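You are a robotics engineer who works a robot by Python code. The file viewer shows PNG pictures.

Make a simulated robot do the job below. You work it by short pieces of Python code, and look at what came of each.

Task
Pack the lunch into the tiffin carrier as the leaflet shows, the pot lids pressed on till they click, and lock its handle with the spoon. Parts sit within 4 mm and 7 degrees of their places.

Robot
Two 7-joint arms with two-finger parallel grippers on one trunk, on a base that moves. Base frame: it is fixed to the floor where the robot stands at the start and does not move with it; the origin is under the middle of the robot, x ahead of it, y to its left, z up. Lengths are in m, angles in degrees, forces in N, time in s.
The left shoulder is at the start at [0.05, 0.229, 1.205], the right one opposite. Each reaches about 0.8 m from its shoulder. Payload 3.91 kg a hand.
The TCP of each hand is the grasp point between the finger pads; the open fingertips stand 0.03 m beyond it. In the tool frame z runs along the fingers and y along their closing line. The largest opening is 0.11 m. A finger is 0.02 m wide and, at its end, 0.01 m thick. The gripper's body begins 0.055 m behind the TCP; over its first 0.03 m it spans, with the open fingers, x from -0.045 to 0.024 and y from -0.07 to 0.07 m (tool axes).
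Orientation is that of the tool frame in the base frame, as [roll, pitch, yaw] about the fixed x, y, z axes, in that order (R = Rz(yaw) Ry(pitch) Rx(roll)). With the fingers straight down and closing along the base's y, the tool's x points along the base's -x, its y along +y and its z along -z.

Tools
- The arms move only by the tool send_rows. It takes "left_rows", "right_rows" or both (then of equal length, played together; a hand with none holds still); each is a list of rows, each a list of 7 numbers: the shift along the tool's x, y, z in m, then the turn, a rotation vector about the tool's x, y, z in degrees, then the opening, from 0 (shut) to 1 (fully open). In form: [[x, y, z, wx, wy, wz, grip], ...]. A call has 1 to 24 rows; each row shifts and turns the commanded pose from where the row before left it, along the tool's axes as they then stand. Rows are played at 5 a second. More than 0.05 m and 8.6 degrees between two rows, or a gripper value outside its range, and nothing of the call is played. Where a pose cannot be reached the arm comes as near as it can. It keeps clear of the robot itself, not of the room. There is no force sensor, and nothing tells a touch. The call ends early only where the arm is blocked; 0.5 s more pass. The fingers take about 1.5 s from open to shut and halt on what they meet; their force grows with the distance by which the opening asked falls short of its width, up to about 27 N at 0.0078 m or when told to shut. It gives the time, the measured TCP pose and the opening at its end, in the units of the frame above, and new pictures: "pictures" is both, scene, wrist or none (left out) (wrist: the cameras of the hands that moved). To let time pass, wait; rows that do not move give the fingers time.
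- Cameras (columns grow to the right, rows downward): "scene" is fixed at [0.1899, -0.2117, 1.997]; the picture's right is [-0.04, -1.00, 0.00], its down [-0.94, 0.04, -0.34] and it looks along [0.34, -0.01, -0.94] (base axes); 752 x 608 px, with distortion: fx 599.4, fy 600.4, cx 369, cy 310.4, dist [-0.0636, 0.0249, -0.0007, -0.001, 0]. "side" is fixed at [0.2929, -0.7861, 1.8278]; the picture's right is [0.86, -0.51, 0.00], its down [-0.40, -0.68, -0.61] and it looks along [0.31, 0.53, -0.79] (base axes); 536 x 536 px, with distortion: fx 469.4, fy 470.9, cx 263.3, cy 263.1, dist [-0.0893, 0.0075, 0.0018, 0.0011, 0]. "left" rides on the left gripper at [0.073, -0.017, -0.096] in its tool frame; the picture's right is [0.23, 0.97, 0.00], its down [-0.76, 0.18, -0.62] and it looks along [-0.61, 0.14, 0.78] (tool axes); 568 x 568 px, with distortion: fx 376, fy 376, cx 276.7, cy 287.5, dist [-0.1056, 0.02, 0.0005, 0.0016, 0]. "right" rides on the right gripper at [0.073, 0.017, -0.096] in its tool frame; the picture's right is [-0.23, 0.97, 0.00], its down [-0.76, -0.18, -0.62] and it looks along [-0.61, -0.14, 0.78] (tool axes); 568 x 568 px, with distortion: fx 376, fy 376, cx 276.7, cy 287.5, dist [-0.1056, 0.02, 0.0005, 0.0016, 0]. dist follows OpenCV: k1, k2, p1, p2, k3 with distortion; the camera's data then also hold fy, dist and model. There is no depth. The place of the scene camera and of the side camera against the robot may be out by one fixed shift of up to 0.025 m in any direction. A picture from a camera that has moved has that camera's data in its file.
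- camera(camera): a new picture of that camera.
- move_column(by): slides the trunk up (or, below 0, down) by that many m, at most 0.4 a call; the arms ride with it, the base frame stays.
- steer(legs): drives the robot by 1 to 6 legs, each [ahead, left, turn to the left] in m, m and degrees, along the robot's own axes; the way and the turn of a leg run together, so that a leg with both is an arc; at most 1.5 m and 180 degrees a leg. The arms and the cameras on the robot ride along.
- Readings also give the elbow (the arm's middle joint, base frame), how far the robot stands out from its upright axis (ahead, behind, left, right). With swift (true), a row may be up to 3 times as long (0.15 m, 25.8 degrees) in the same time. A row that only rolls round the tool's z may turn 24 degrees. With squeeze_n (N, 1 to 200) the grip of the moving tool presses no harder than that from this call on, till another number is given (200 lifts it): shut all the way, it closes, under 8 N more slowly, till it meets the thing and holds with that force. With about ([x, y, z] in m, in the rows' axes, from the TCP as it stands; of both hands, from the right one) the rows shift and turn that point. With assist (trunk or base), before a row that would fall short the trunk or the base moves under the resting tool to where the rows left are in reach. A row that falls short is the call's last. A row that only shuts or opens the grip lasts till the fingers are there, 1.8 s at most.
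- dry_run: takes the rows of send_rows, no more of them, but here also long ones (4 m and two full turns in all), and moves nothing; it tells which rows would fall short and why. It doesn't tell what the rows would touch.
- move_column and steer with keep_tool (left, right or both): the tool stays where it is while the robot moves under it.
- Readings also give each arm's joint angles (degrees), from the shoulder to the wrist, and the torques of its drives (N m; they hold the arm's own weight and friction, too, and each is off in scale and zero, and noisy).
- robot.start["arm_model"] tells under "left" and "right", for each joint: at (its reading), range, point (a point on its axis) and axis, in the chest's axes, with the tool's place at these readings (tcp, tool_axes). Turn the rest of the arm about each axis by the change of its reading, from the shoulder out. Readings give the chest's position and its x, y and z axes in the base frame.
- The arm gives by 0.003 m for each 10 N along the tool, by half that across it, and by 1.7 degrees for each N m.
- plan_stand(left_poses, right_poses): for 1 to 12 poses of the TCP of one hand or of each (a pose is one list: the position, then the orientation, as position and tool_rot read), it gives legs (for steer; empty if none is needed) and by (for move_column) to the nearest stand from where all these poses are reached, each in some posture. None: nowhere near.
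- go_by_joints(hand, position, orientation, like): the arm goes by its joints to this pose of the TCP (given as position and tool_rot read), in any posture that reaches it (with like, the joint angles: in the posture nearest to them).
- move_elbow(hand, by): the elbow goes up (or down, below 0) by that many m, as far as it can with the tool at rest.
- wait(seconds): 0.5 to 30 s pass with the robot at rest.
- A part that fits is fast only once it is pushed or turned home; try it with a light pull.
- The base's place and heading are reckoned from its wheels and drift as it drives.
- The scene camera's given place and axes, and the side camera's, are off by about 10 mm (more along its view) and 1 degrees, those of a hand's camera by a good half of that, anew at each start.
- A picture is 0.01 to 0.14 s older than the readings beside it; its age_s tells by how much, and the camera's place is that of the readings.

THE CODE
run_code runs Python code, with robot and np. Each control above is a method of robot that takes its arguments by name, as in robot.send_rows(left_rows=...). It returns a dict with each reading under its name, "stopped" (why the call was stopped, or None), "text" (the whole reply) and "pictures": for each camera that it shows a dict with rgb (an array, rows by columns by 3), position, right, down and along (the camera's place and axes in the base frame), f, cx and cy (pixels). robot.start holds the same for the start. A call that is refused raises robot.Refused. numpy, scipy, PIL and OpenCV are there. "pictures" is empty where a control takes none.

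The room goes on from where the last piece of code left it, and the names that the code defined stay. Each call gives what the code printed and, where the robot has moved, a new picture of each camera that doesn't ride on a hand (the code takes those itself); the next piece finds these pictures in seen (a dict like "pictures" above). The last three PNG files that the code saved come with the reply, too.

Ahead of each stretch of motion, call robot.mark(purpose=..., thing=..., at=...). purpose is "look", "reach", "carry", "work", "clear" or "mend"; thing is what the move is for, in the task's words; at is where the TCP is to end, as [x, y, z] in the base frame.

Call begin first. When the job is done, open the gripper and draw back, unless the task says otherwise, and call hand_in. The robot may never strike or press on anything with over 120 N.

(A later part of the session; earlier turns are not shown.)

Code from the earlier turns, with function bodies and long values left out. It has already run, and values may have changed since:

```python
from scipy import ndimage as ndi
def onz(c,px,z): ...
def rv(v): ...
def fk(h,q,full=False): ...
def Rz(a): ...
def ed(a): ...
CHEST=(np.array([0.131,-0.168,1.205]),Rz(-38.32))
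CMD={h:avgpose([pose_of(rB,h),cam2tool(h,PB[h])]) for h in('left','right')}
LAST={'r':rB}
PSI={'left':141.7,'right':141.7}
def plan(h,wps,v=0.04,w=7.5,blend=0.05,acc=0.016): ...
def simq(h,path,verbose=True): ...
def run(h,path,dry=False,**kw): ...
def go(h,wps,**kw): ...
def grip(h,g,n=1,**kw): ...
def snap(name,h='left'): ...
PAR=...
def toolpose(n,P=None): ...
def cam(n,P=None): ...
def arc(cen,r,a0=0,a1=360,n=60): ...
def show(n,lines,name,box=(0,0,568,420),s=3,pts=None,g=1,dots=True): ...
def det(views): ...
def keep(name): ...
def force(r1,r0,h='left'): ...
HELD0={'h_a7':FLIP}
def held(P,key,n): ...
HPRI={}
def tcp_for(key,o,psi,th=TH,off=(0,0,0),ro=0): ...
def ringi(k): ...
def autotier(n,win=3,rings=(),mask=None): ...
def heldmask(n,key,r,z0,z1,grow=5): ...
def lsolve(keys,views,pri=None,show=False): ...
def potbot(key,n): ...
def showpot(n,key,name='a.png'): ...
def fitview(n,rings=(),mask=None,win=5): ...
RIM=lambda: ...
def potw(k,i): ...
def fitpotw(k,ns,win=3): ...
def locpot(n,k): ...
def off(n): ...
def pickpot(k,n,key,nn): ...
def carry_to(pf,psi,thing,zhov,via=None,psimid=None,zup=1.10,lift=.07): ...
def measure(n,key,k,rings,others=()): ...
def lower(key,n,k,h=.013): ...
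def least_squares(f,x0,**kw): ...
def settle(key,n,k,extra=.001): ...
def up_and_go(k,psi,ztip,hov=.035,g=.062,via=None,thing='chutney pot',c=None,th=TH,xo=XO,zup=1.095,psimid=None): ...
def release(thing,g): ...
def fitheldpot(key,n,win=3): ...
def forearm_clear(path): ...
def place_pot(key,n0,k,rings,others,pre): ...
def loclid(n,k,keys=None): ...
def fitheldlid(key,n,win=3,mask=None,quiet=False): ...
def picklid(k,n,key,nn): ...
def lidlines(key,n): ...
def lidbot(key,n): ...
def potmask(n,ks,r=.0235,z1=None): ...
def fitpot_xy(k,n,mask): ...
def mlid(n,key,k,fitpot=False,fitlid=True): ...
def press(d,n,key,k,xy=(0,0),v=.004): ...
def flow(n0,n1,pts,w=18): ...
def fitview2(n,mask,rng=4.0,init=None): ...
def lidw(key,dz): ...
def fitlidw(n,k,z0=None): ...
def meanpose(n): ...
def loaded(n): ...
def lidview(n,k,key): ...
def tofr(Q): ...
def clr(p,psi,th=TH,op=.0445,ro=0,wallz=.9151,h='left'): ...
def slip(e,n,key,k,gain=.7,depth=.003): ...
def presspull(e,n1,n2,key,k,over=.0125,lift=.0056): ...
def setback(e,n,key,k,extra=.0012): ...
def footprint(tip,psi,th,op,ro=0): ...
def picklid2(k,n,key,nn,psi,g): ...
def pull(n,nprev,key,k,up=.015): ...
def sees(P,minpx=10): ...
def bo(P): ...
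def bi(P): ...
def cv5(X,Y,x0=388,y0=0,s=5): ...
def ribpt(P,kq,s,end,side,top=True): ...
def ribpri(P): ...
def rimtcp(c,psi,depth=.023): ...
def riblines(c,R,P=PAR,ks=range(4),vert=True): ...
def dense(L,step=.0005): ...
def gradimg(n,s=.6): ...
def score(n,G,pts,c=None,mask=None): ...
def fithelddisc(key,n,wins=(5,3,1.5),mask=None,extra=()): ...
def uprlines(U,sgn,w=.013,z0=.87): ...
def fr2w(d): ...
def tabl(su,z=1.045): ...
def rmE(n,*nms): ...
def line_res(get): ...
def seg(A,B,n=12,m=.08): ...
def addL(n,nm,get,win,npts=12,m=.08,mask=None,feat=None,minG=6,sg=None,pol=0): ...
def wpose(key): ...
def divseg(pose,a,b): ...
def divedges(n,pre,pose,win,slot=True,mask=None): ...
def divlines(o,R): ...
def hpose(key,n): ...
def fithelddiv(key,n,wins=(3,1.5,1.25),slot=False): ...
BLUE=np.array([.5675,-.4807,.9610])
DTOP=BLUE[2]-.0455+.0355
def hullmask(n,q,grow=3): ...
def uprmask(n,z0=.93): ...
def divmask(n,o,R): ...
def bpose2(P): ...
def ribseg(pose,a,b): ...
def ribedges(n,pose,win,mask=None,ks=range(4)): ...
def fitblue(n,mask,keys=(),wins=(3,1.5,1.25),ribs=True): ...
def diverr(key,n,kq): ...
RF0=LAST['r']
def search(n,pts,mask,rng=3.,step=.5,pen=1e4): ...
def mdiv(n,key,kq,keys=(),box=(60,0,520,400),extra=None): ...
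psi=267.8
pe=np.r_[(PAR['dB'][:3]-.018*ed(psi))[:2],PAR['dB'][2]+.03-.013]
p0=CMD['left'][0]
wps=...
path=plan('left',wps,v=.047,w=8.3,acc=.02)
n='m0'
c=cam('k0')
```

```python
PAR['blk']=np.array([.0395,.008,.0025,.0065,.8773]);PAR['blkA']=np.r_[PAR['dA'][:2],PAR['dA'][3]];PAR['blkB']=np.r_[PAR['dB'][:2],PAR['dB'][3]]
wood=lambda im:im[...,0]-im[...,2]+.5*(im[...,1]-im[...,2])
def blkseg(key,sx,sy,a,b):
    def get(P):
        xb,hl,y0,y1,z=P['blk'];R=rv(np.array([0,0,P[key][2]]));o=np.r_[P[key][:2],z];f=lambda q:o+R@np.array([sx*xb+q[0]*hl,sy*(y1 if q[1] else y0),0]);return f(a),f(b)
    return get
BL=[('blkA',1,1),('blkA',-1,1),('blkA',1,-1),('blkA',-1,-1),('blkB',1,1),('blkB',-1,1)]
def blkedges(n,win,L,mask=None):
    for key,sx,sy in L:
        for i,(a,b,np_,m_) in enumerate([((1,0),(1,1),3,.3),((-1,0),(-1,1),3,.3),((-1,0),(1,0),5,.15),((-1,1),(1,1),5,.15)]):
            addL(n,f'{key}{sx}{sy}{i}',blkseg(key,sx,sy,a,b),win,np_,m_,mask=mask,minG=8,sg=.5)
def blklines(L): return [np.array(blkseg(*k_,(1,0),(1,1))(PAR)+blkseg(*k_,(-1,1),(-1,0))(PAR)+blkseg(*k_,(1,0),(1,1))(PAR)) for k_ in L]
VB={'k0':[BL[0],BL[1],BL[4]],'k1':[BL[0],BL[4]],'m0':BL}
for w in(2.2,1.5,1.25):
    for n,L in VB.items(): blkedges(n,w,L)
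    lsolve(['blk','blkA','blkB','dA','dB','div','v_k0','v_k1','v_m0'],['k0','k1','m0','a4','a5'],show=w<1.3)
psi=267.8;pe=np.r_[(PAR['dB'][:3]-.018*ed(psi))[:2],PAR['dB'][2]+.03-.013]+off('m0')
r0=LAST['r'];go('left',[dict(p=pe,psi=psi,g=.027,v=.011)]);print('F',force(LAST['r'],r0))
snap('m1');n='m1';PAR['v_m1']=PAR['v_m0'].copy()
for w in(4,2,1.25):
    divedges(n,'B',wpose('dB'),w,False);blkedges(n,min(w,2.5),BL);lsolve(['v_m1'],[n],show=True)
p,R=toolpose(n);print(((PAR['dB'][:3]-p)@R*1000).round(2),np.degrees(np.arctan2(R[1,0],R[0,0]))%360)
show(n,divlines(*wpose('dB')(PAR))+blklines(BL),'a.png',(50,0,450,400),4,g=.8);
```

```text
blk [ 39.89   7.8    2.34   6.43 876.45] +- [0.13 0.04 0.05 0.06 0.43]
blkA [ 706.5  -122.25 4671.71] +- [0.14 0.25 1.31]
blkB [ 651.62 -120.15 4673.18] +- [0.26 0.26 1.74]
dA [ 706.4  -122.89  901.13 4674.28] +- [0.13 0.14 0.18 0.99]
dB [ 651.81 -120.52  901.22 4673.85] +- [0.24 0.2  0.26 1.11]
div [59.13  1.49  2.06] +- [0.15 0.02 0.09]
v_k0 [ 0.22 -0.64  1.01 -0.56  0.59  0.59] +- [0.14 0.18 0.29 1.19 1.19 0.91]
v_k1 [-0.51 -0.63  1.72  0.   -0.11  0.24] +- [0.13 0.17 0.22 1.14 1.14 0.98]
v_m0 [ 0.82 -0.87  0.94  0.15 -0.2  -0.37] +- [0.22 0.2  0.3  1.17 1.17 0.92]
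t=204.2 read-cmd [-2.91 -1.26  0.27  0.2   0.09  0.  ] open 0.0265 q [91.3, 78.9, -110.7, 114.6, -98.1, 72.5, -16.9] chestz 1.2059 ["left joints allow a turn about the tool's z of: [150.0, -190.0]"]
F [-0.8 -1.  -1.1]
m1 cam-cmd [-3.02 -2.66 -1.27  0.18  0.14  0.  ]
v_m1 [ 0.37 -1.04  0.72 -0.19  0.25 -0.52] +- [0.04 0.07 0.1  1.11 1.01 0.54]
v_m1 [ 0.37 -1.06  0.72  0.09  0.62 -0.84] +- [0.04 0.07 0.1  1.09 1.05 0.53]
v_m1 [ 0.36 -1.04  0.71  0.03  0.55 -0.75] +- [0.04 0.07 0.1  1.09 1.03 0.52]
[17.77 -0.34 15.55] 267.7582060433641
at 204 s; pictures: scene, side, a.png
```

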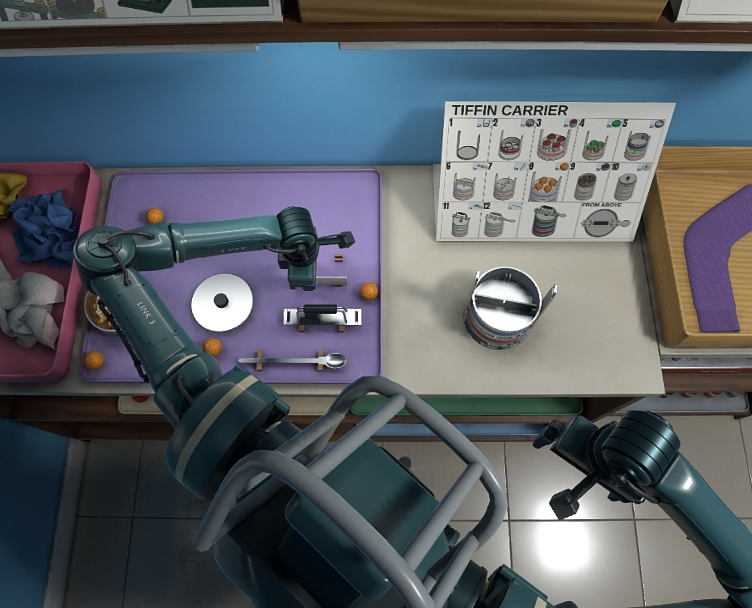

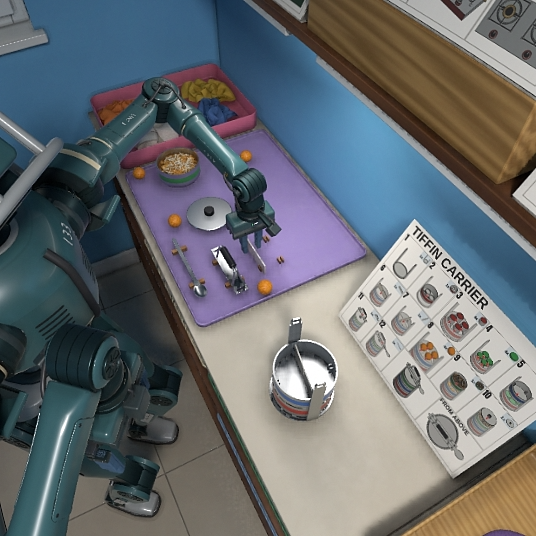

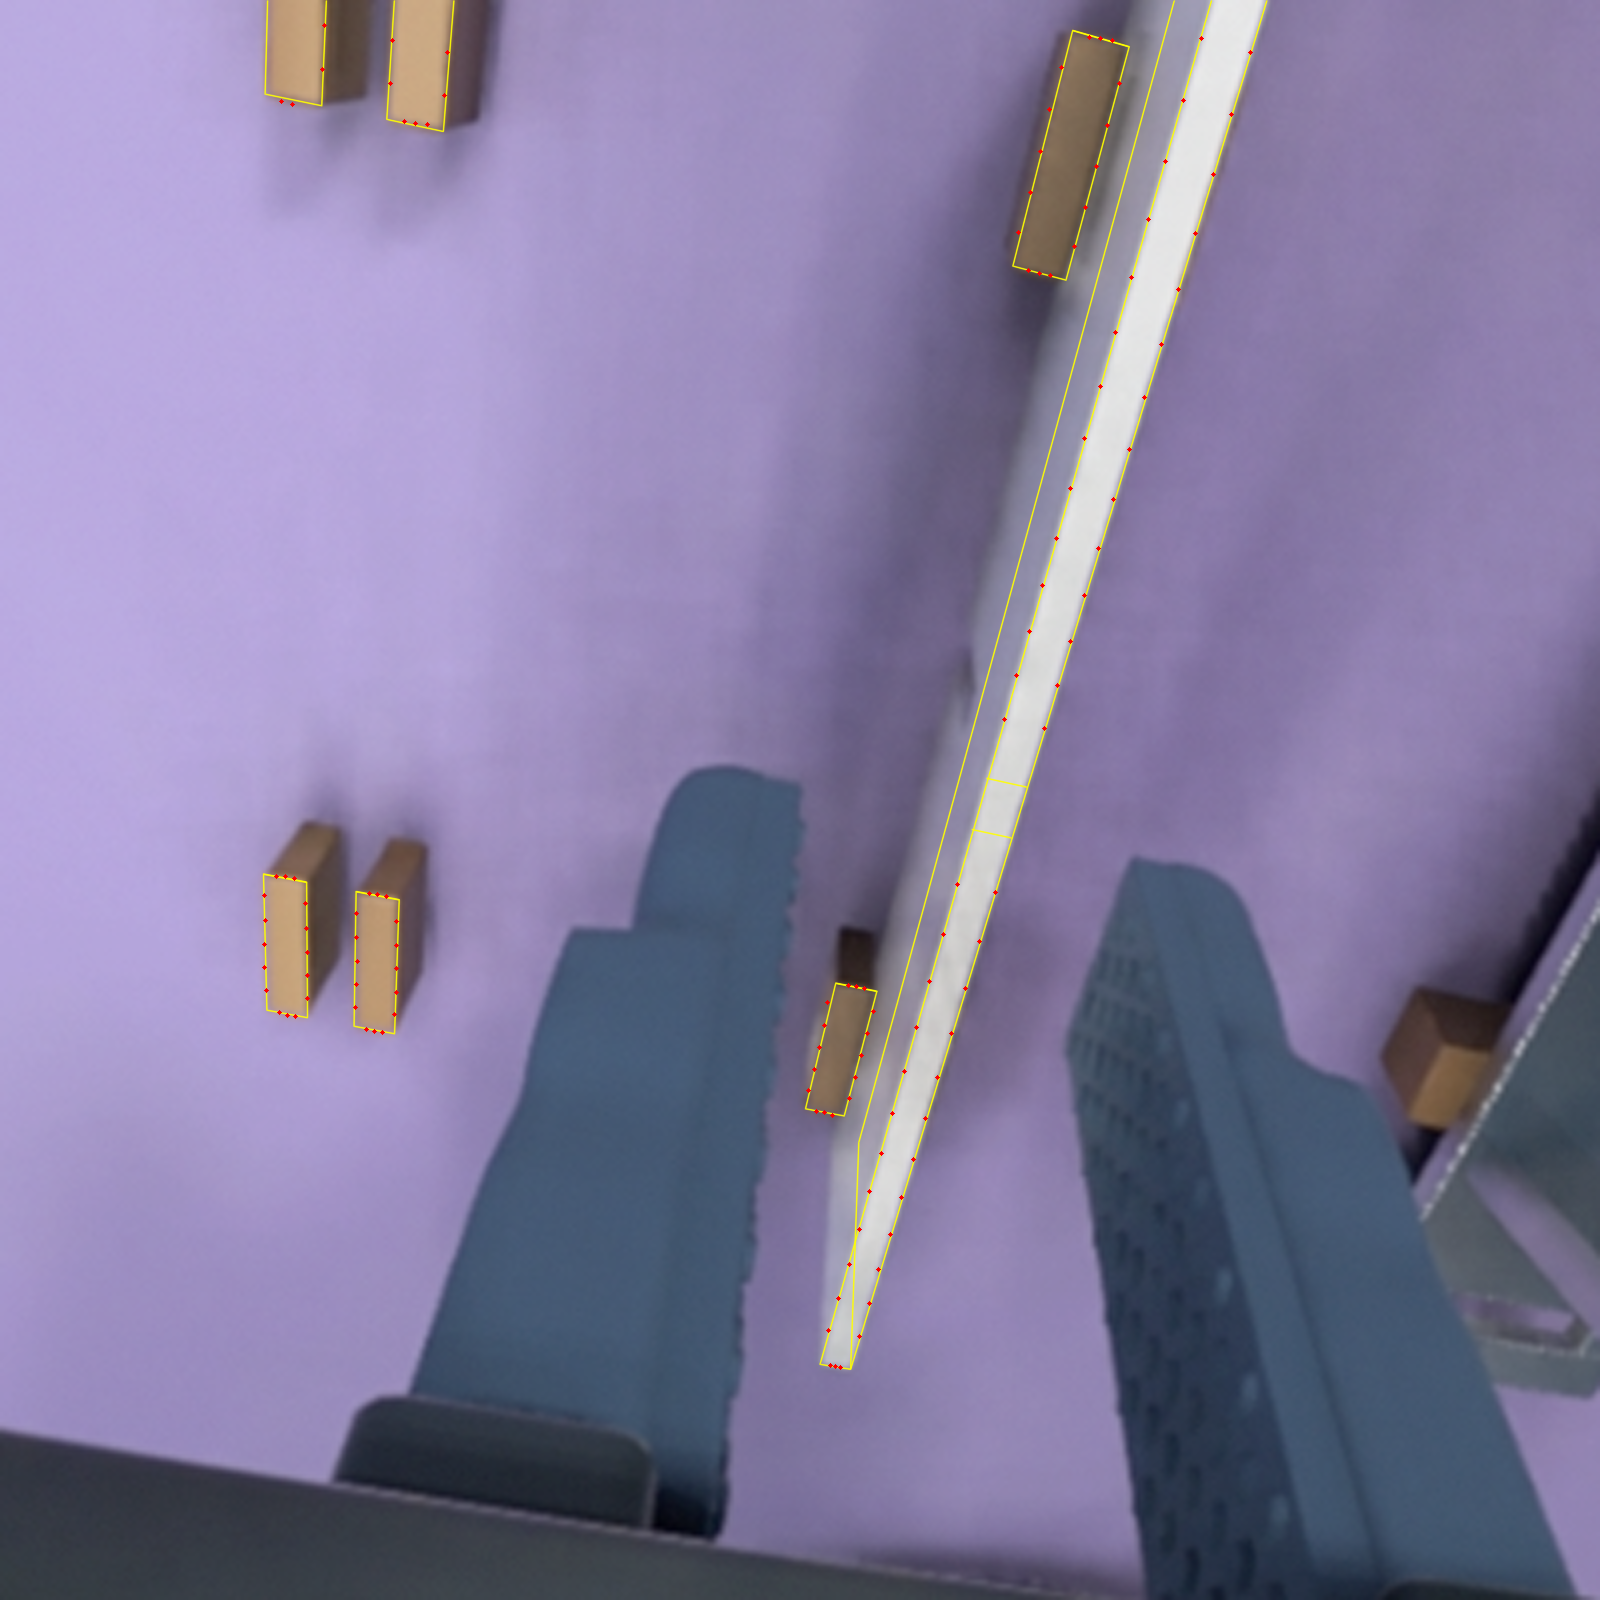

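```python
grip('left',0);snap('m2');n='m2';PAR['v_m2']=np.zeros(6);p1,R1=toolpose('m1');PAR['v_m2'][:3]=p1-toolpose('m2')[0]
for w in(3,2,1.25): blkedges(n,w,BL[:5]);lsolve(['v_m2'],[n])
p,R=toolpose(n);x=(PAR['dB'][:3]-p)@R;print((x*1000).round(2))
HELD0['h_dB']=np.diag([1.,-1,-1]);PAR['h_dB']=np.array([x[0],0,x[2],0,0,0]);HPRI['h_dB']=(PAR['h_dB'].copy(),np.array([.0001,.0002,.0002,.002,.002,.003]))
fithelddiv('h_dB','m2',(2.5,1.5,1.25))
psi=347.1
pf=tcp_for('h_dB',np.r_[BLUE[:2],DTOP],psi,th=0);print(pf,clr(pf,psi,0,.003,wallz=.961))
robot.mark(purpose='carry',thing='second divider',at=list(map(float,pf)))
path=plan('left',[dict(d=[0,0,.03],v=.014),dict(d=[0,0,.06],v=.04,b=.03),dict(p=np.r_[.60,-.27,1.125],psi=305,b=.06),dict(p=np.r_[pf[:2],1.122],psi=psi,b=.016),dict(p=pf+[0,0,.054],v=.025)],v=.047,w=8.3,acc=.02)
Q=simq('left',path);print(path[:,:4].round(3))
run('left',path);snap('m3');n='m3';PAR['v_m3']=np.zeros(6);fithelddiv('h_dB',n,(2,1.5,1.25))
PAR['dA2']=np.r_[BLUE[:2],DTOP,np.radians(257.)]
AM=lambda n:divmask(n,*wpose('dA2')(PAR))
e,dy=mdiv(n,'h_dB',3,['byaw2'],extra=divlines(*wpose('dA2')(PAR)))
```

```text
t=205.0 read-cmd [-3.01 -1.16  0.37  0.2   0.09  0.  ] open 0.0019 q [91.3, 78.9, -110.7, 114.6, -98.2, 72.5, -16.9] chestz 1.2059 ["left joints allow a turn about the tool's z of: [150.0, -190.0]"]
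m2 cam-cmd [-3.1  -2.69 -1.19  0.16  0.12  0.01]
[17.8  -0.46 15.71]
h_dB [17.8   0.06 15.73] [ 0.   -0.    0.04]
m2 blkA111 3 mean -0.65 rms 0.65
m2 blkA112 2 mean -0.1 rms 0.12
m2 blkA-110 3 mean 0.18 rms 0.24
m2 blkA-111 3 mean -0.2 rms 0.22
m2 blkA-112 5 mean -0.02 rms 0.1
m2 blkA-113 5 mean -0.02 rms 0.12
m2 blkA1-11 3 mean -0.47 rms 0.48
m2 blkA1-12 2 mean 0.32 rms 0.34
m2 blkA1-13 2 mean -0.27 rms 0.31
m2 blkA-1-10 3 mean -0.28 rms 0.29
m2 blkA-1-11 3 mean 0.19 rms 0.19
m2 blkA-1-12 5 mean 0.34 rms 0.35
m2 blkA-1-13 5 mean -0.16 rms 0.22
m2 blkB110 3 mean 0.06 rms 0.13
m2 blkB111 3 mean -0.07 rms 0.09
m2 blkB112 5 mean 0.23 rms 0.24
m2 blkB113 5 mean -0.32 rms 0.37
m2 Hn-1 14 mean 0.17 rms 0.17
m2 Hn1 14 mean -0.18 rms 0.19
[ 0.55016134 -0.47666417  0.96672591] [47.5 11.  49.8 29.5]
rows 17 err 0.0 minmargin [59. 33. 37. 26. 67. 21. 87.] end [ 100.   10. -105.   72.  -76.   80.   85.]
[[  0.654  -0.1     0.932 267.8  ]
 [  0.654  -0.1     0.957 267.8  ]
 [  0.653  -0.103   0.995 268.382]
 [  0.644  -0.131   1.028 274.442]
 [  0.632  -0.168   1.053 282.548]
 [  0.621  -0.205   1.079 290.655]
 [  0.609  -0.242   1.104 298.817]
 [  0.598  -0.281   1.119 307.045]
 [  0.588  -0.32    1.124 315.272]
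 [  0.578  -0.361   1.124 323.499]
 [  0.568  -0.401   1.123 331.727]
 [  0.559  -0.442   1.123 339.954]
 [  0.551  -0.475   1.115 346.773]
 [  0.55   -0.477   1.089 347.1  ]
 [  0.55   -0.477   1.065 347.1  ]
 [  0.55   -0.477   1.04  347.1  ]
 [  0.55   -0.477   1.021 347.1  ]]
t=208.8 read-cmd [ 0.54 -2.94  0.37  0.07  0.29  0.3 ] open 0.0019 q [101.1, 9.5, -106.0, 71.7, -74.7, 80.3, 85.0] chestz 1.2022 ["left joints allow a turn about the tool's z of: [250.0, -90.0]"]
m3 cam-cmd [-1.7  -3.62 -0.66  0.04  0.35  0.29]
h_dB [17.8   0.06 15.73] [ 0.   -0.    0.05]
m3 Hn-1 14 mean 0.23 rms 0.29
m3 Hn1 14 mean -0.23 rms 0.24
view m3 [-1.38 -0.72  0.63] [-0.01  0.01 -0.  ] yaw [76.63]
m3 b2o 62 mean 0.03 rms 0.16
m3 b2i 57 mean -0.01 rms 0.24
m3 rb0-10 3 mean -0.04 rms 0.04
m3 rb0-11 3 mean -0.19 rms 0.23
m3 rb011 4 mean 0.31 rms 0.32
m3 rb2-11 4 mean -0.55 rms 0.55
m3 rb210 4 mean -0.19 rms 0.38
m3 rb211 4 mean 0.6 rms 0.6
near bottom in slot axes [57.88 -2.56  9.02]
mid bottom in slot axes [-1.25 -3.19  9.26]
far bottom in slot axes [-60.37  -3.82   9.49]
yaw err 0.61
at 209 s; pictures: scene, side, a.png
```

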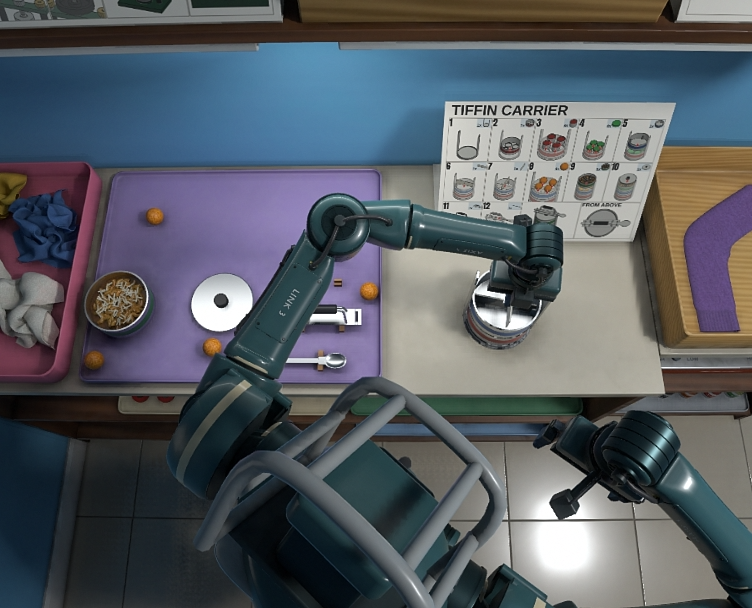

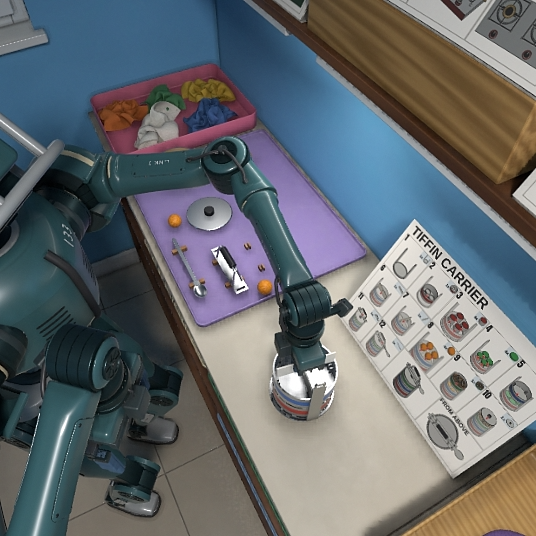

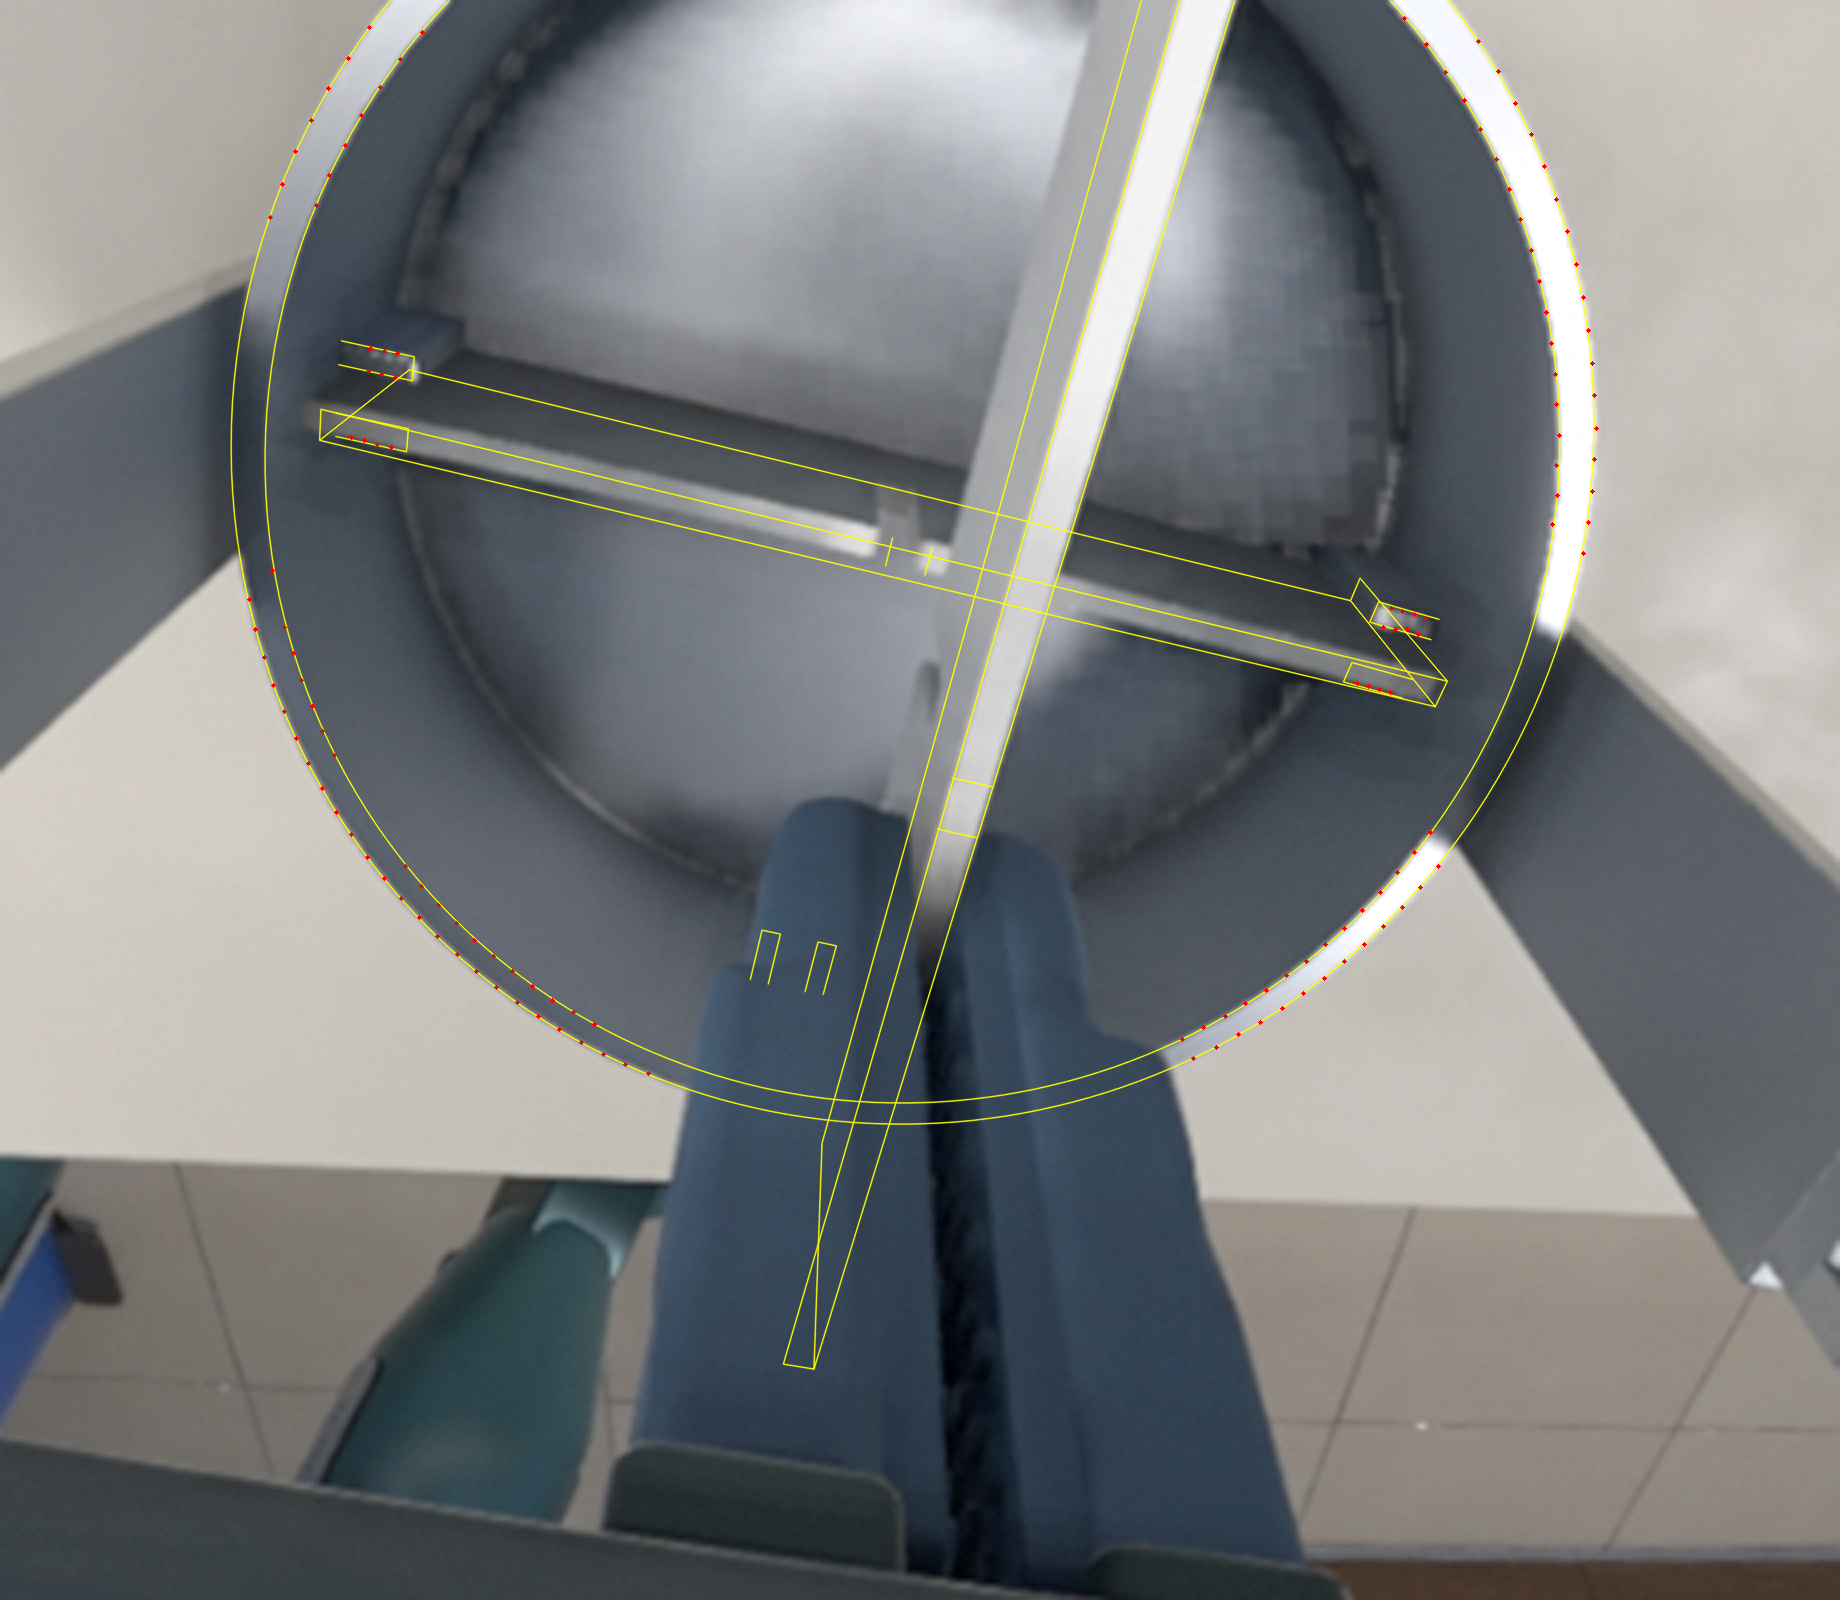

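```python
keep('m3')
def fitA(n,key='h_dB',wins=(4,2,1.25)):
    m=divmask(n,*held(PAR,key,n))
    for w in wins:
        divedges(n,'A',wpose('dA2'),w,True,m);lsolve(['dA2'],[n],pri=lambda P:(P['dA2'][2]-DTOP)/.0004)
    c,Rb=bpose2(PAR);print('A in slot axes',((PAR['dA2'][:3]-c)@Rb*1000).round(2),np.degrees(PAR['dA2'][3])-180)
PAR['dA2'][:3]+=fr2w([-.0012,-.001,0]);fitA('m3',wins=(2.5,1.5,1.25));det(['m3'])
show('m3',divlines(*wpose('dA2')(PAR))[:1]+divlines(*wpose('dA2')(PAR))[2:]+riblines(*bpose2(PAR),vert=False,ks=(0,2)),'a.png',(125,70,435,190),6,g=.7);
show('m3',[],'b.png',(125,70,435,190),6,g=.7,dots=False);
```

```text
A in slot axes [-1.19 -0.5  -9.99] 76.69568801602531
m3 b2o 62 mean 0.03 rms 0.16
m3 b2i 57 mean -0.01 rms 0.24
m3 rb0-10 3 mean -0.04 rms 0.04
m3 rb0-11 3 mean -0.19 rms 0.23
m3 rb011 4 mean 0.31 rms 0.32
m3 rb2-11 4 mean -0.55 rms 0.55
m3 rb210 4 mean -0.19 rms 0.38
m3 rb211 4 mean 0.6 rms 0.6
m3 An-1 13 mean -0.09 rms 0.22
m3 Af-1 12 mean -0.04 rms 0.14
m3 An1 13 mean 0.01 rms 0.12
m3 Af1 12 mean -0.02 rms 0.1
at 209 s; pictures: a.png, b.png
```

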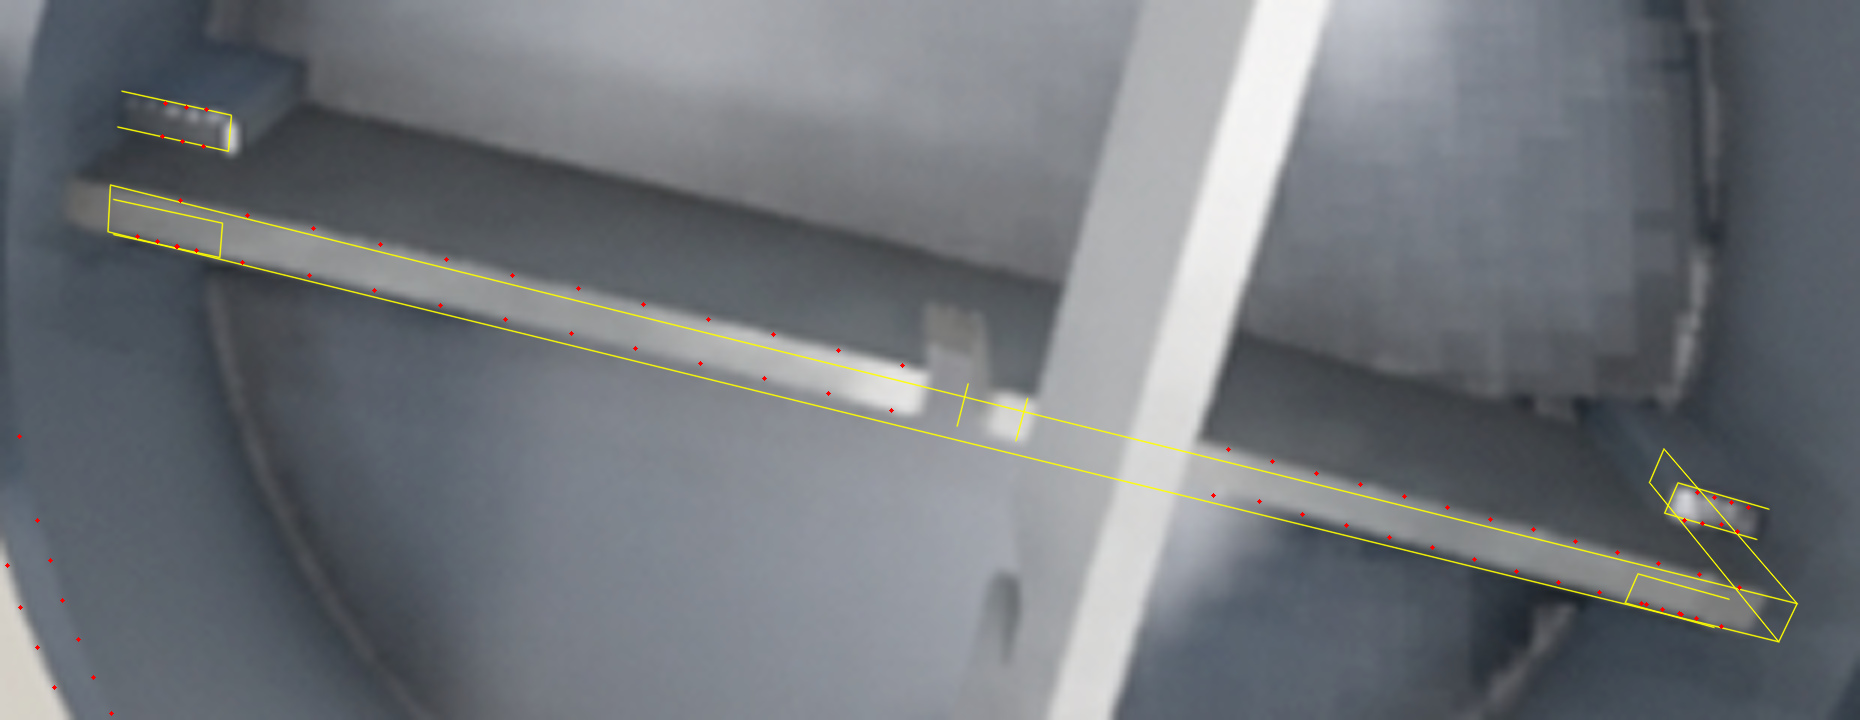

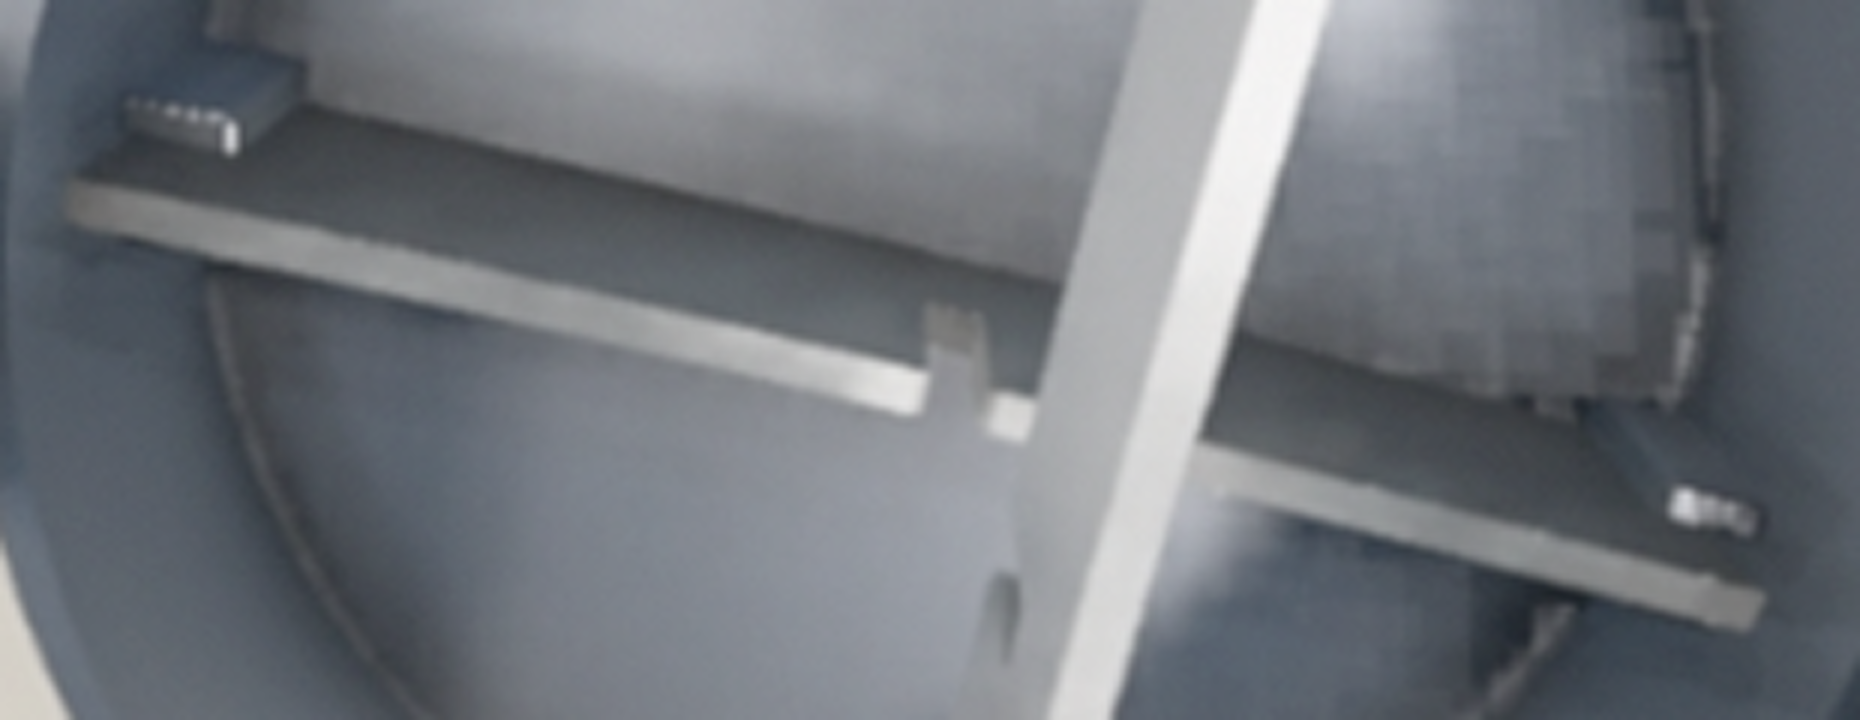

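```python
c=cam('m3');cb,Rb=bpose2(PAR)
pts=np.array([cv5(X,Y,125,70,6) for X,Y in[(925,393),(989,412),(69,200),(1758,612)]])
print(((onz(c,pts,DTOP)-cb)@Rb*1000).round(2))
pts=np.array([cv5(X,Y,125,70,6) for X,Y in[(236,135),(1672,503)]]);print(((onz(c,pts,BLUE[2]-.0228)-cb)@Rb*1000).round(2))
PAR['dA2'][:3]+=Rb@[.0025,0,0];fitA('m3',wins=(1.5,1.25));det(['m3'])
_show0=show
def show(n,lines,name,*a,**k): return _show0(n,[np.vstack([np.linspace(p_,q_,max(2,int(np.linalg.norm(p_-q_)/.004)+1)) for p_,q_ in zip(l[:-1],l[1:])]) if len(l)<25 else l for l in lines],name,*a,**k)
# side view of the rib gap, measured on four pictures
for n in('k3','k4','k5','j0','j1','m3'):
    pose=bpose2 if n[0]!='j' else (lambda P:(P['blue'],rv(np.array([0,0,P['byaw'][0]]))))
    if n[0]=='j': ribedges(n,pose,1.5)
lsolve(['rib','byaw'],['j0','j1','k3','k4','k5'],show=True,pri=lambda P:(P['rib'][[0,4]]-[.0535,.0455])/.0001)
```

```text
[[  3.47  -0.65 -10.  ]
 [ -1.02  -0.45 -10.  ]
 [ 60.54  -0.39 -10.  ]
 [-57.9   -0.71 -10.  ]]
[[ 53.04  -3.61 -22.8 ]
 [-53.76  -3.3  -22.8 ]]
A in slot axes [ 1.31 -0.54 -9.82] 76.70583771395826
m3 b2o 62 mean 0.03 rms 0.16
m3 b2i 57 mean -0.01 rms 0.24
m3 rb0-10 3 mean -0.04 rms 0.04
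m3 rb0-11 3 mean -0.19 rms 0.23
m3 rb011 4 mean 0.31 rms 0.32
m3 rb2-11 4 mean -0.55 rms 0.55
m3 rb210 4 mean -0.19 rms 0.38
m3 rb211 4 mean 0.6 rms 0.6
m3 An-1 12 mean -0.09 rms 0.18
m3 Af-1 12 mean -0.06 rms 0.13
m3 An1 12 mean 0.04 rms 0.17
m3 Af1 12 mean 0.01 rms 0.11
m3 Ae1 3 mean -0.08 rms 0.09
m3 Ae-1 2 mean -0.29 rms 0.29
m3 As1 3 mean 0.95 rms 0.95
m3 As-1 3 mean -0.47 rms 0.47
rib [53.5   2.25  2.72 22.44 45.5 ] +- [0.1  0.05 0.07 0.08 0.1 ]
byaw [-64.96] +- [0.95]
at 209 s; pictures: none, as the robot has not moved
```

```python
PAR['byaw2'][0]=np.radians(76.65);PAR['div'][2]=.0022
def berr(n,ut):
    o,Ro=held(PAR,'h_dB',n);c,Rb=bpose2(PAR);h=PAR['divh'][0];L=PAR['div'][0];a=(PAR['dA2'][:3]-c)@Rb
    q=[((o+Ro@[x,0,-h])-c)@Rb for x in(L,0,-L)];print('B bottom (u,v,z) near/mid/far',(np.array(q)*1000).round(2).tolist(),'A',(a*1000).round(2))
    dy=np.degrees(np.arctan2(*((Rb@Rz(270)).T@Ro[:,0])[[1,0]]));print('yaw err',round(dy,2))
    return np.r_[(Rb@np.r_[ut-q[1][0],a[1]-q[1][1],0])[:2],q[1][2]],dy
def mB(n,ut):
    PAR['v_'+n]=np.zeros(6);rmE(n);key='h_dB'
    mk=lambda:uprmask(n)|divmask(n,*held(PAR,key,n))
    search(n,np.vstack([arc(PAR['blue2'],r_,n=150) for r_ in PAR['tier_r']]),mk());m=mk()
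    fitblue(n,m,(),(1.9,1.5,1.25),ribs=False)
    mA=divmask(n,*wpose('dA2')(PAR))
    ribedges(n,bpose2,1.5,m|ndi.binary_erosion(mA,iterations=3),ks=(0,2))
    for nm in('rb010','rb011','rb2-10','rb2-11'): rmE(n,nm)
    fitA(n,wins=(2,1.25));det([n]);r=berr(n,ut)
    o,Ro=held(PAR,key,n);s=PAR['div'][2];t=PAR['div'][1];h=PAR['divh'][0]
    sl=np.array([[s,-t,-h],[s,-t,-h/2],[-s,-t,-h/2],[-s,-t,-h]])@Ro.T+o
    show(n,[divlines(o,Ro)[0],sl]+divlines(*wpose('dA2')(PAR))[:1]+divlines(*wpose('dA2')(PAR))[2:]+[arc(PAR['blue2'],r_,n=200) for r_ in PAR['tier_r']]+riblines(*bpose2(PAR),vert=False),'a.png',(60,0,520,330),4,g=.8)
    show(n,[],'b.png',(230,100,350,220),9,g=.7,dots=False);return r
e,dy=berr('m3',.0003);r0=LAST['r']
go('left',[dict(d=[e[0]*.8,e[1]*.8,-.004],psi=PSI['left']-dy*.8,v=.005,b=.002),dict(d=[0,0,-.0075-e[2]+.004],v=.006)]);print('F',force(LAST['r'],r0));RF0=LAST['r']
snap('m4');e,dy=mB('m4',.0003)
```

```text
B bottom (u,v,z) near/mid/far [[-2.58, -57.88, 9.02], [-3.19, 1.25, 9.26], [-3.8, 60.37, 9.49]] A [ 1.31 -0.54 -9.82]
yaw err 0.59
t=210.0 read-cmd [ 0.2  -0.92 -0.07  0.05  0.19  0.17] open 0.0019 q [99.9, 9.9, -108.0, 72.5, -75.3, 77.7, 84.6] chestz 1.2061 ["left joints allow a turn about the tool's z of: [250.0, -90.0]"]
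Traceback (most recent call last):
  File "code134", line 21, in <module>
    go('left',[dict(d=[e[0]*.8,e[1]*.8,-.004],psi=PSI['left']-dy*.8,v=.005,b=.002),dict(d=[0,0,-.0075-e[2]+.004],v=.006)]);print('F',force(LAST['r'],r0));RF0=LAST['r']
                                                                                                                                     ~~~~~^^^^^^^^^^^^^^
  File "code32", line 3, in force
    tp,tR,pts,axs=fk(h,r1[h+'_joint angles'],True);J=np.cross(axs,tp-pts).T
                  ~~^^^^^^^^^^^^^^^^^^^^^^^^^^^^^^
  File "code11", line 4, in fk
    m=AM[h];R=np.eye(3);t=np.zeros(3);pts=[];axs=[]
      ~~^^^
TypeError: 'function' object is not subscriptable
at 210 s; pictures: scene, side
```

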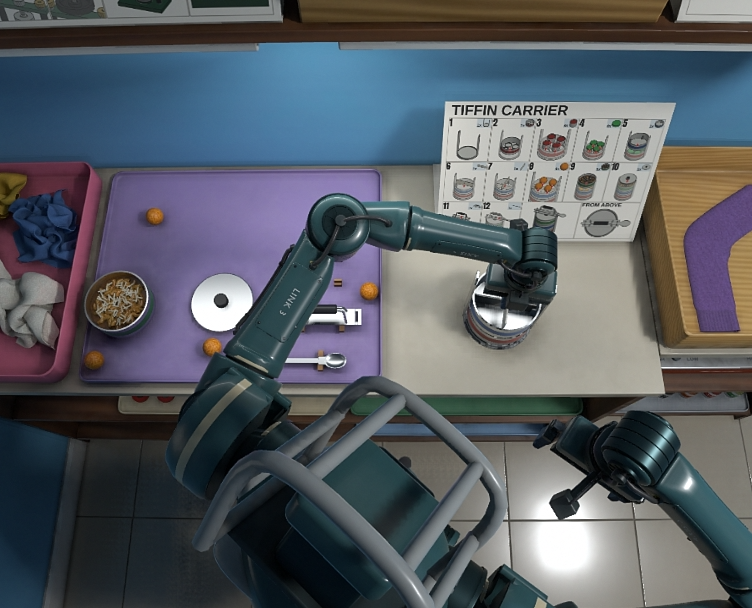

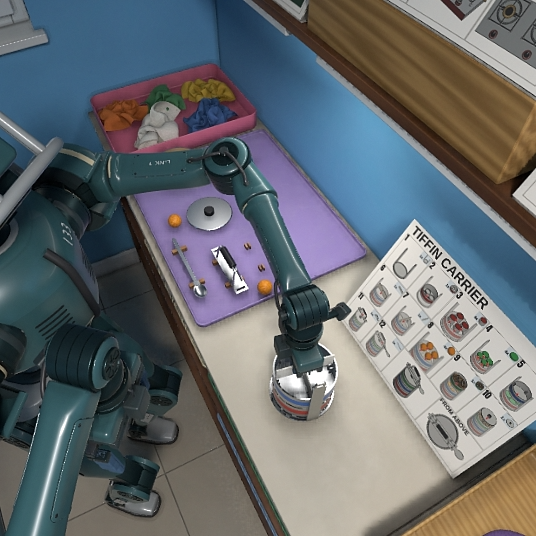

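```python
AM=robot.start['arm_model']
tp,tR=fk('left',LAST['r']['left_joint angles'])[:2];print(CHEST[0]+CHEST[1]@tp,CMD['left'][0])
print('F',force(LAST['r'],r0));RF0=LAST['r']
snap('m4');e,dy=mB('m4',.0003)
```

```text
[ 0.55153297 -0.47543406  1.00305534] [ 0.55220167 -0.47427982  1.00396908]
F [ 0.7 -2.1 -0.7]
m4 cam-cmd [-1.4  -2.54  0.1  -0.15  0.21  0.24]
view m4 [-1.92 -0.49  0.34] [-0.    0.01 -0.  ] yaw [76.65]
A in slot axes [ 1.44 -0.61 -9.79] 76.70142010282797
m4 b2o 63 mean 0.03 rms 0.2
m4 b2i 59 mean -0.03 rms 0.2
m4 rb211 4 mean 0.66 rms 0.66
m4 An-1 14 mean -0.08 rms 0.12
m4 Af-1 11 mean -0.08 rms 0.22
m4 An1 14 mean 0.0 rms 0.11
m4 Af1 12 mean -0.0 rms 0.13
m4 Ae1 3 mean 0.1 rms 0.1
m4 Ae-1 3 mean -0.06 rms 0.06
m4 As-1 3 mean -0.02 rms 0.11
B bottom (u,v,z) near/mid/far [[0.55, -58.56, -7.8], [0.49, 0.57, -7.66], [0.43, 59.69, -7.52]] A [ 1.44 -0.61 -9.79]
yaw err 0.06
at 210 s; pictures: a.png, b.png
```

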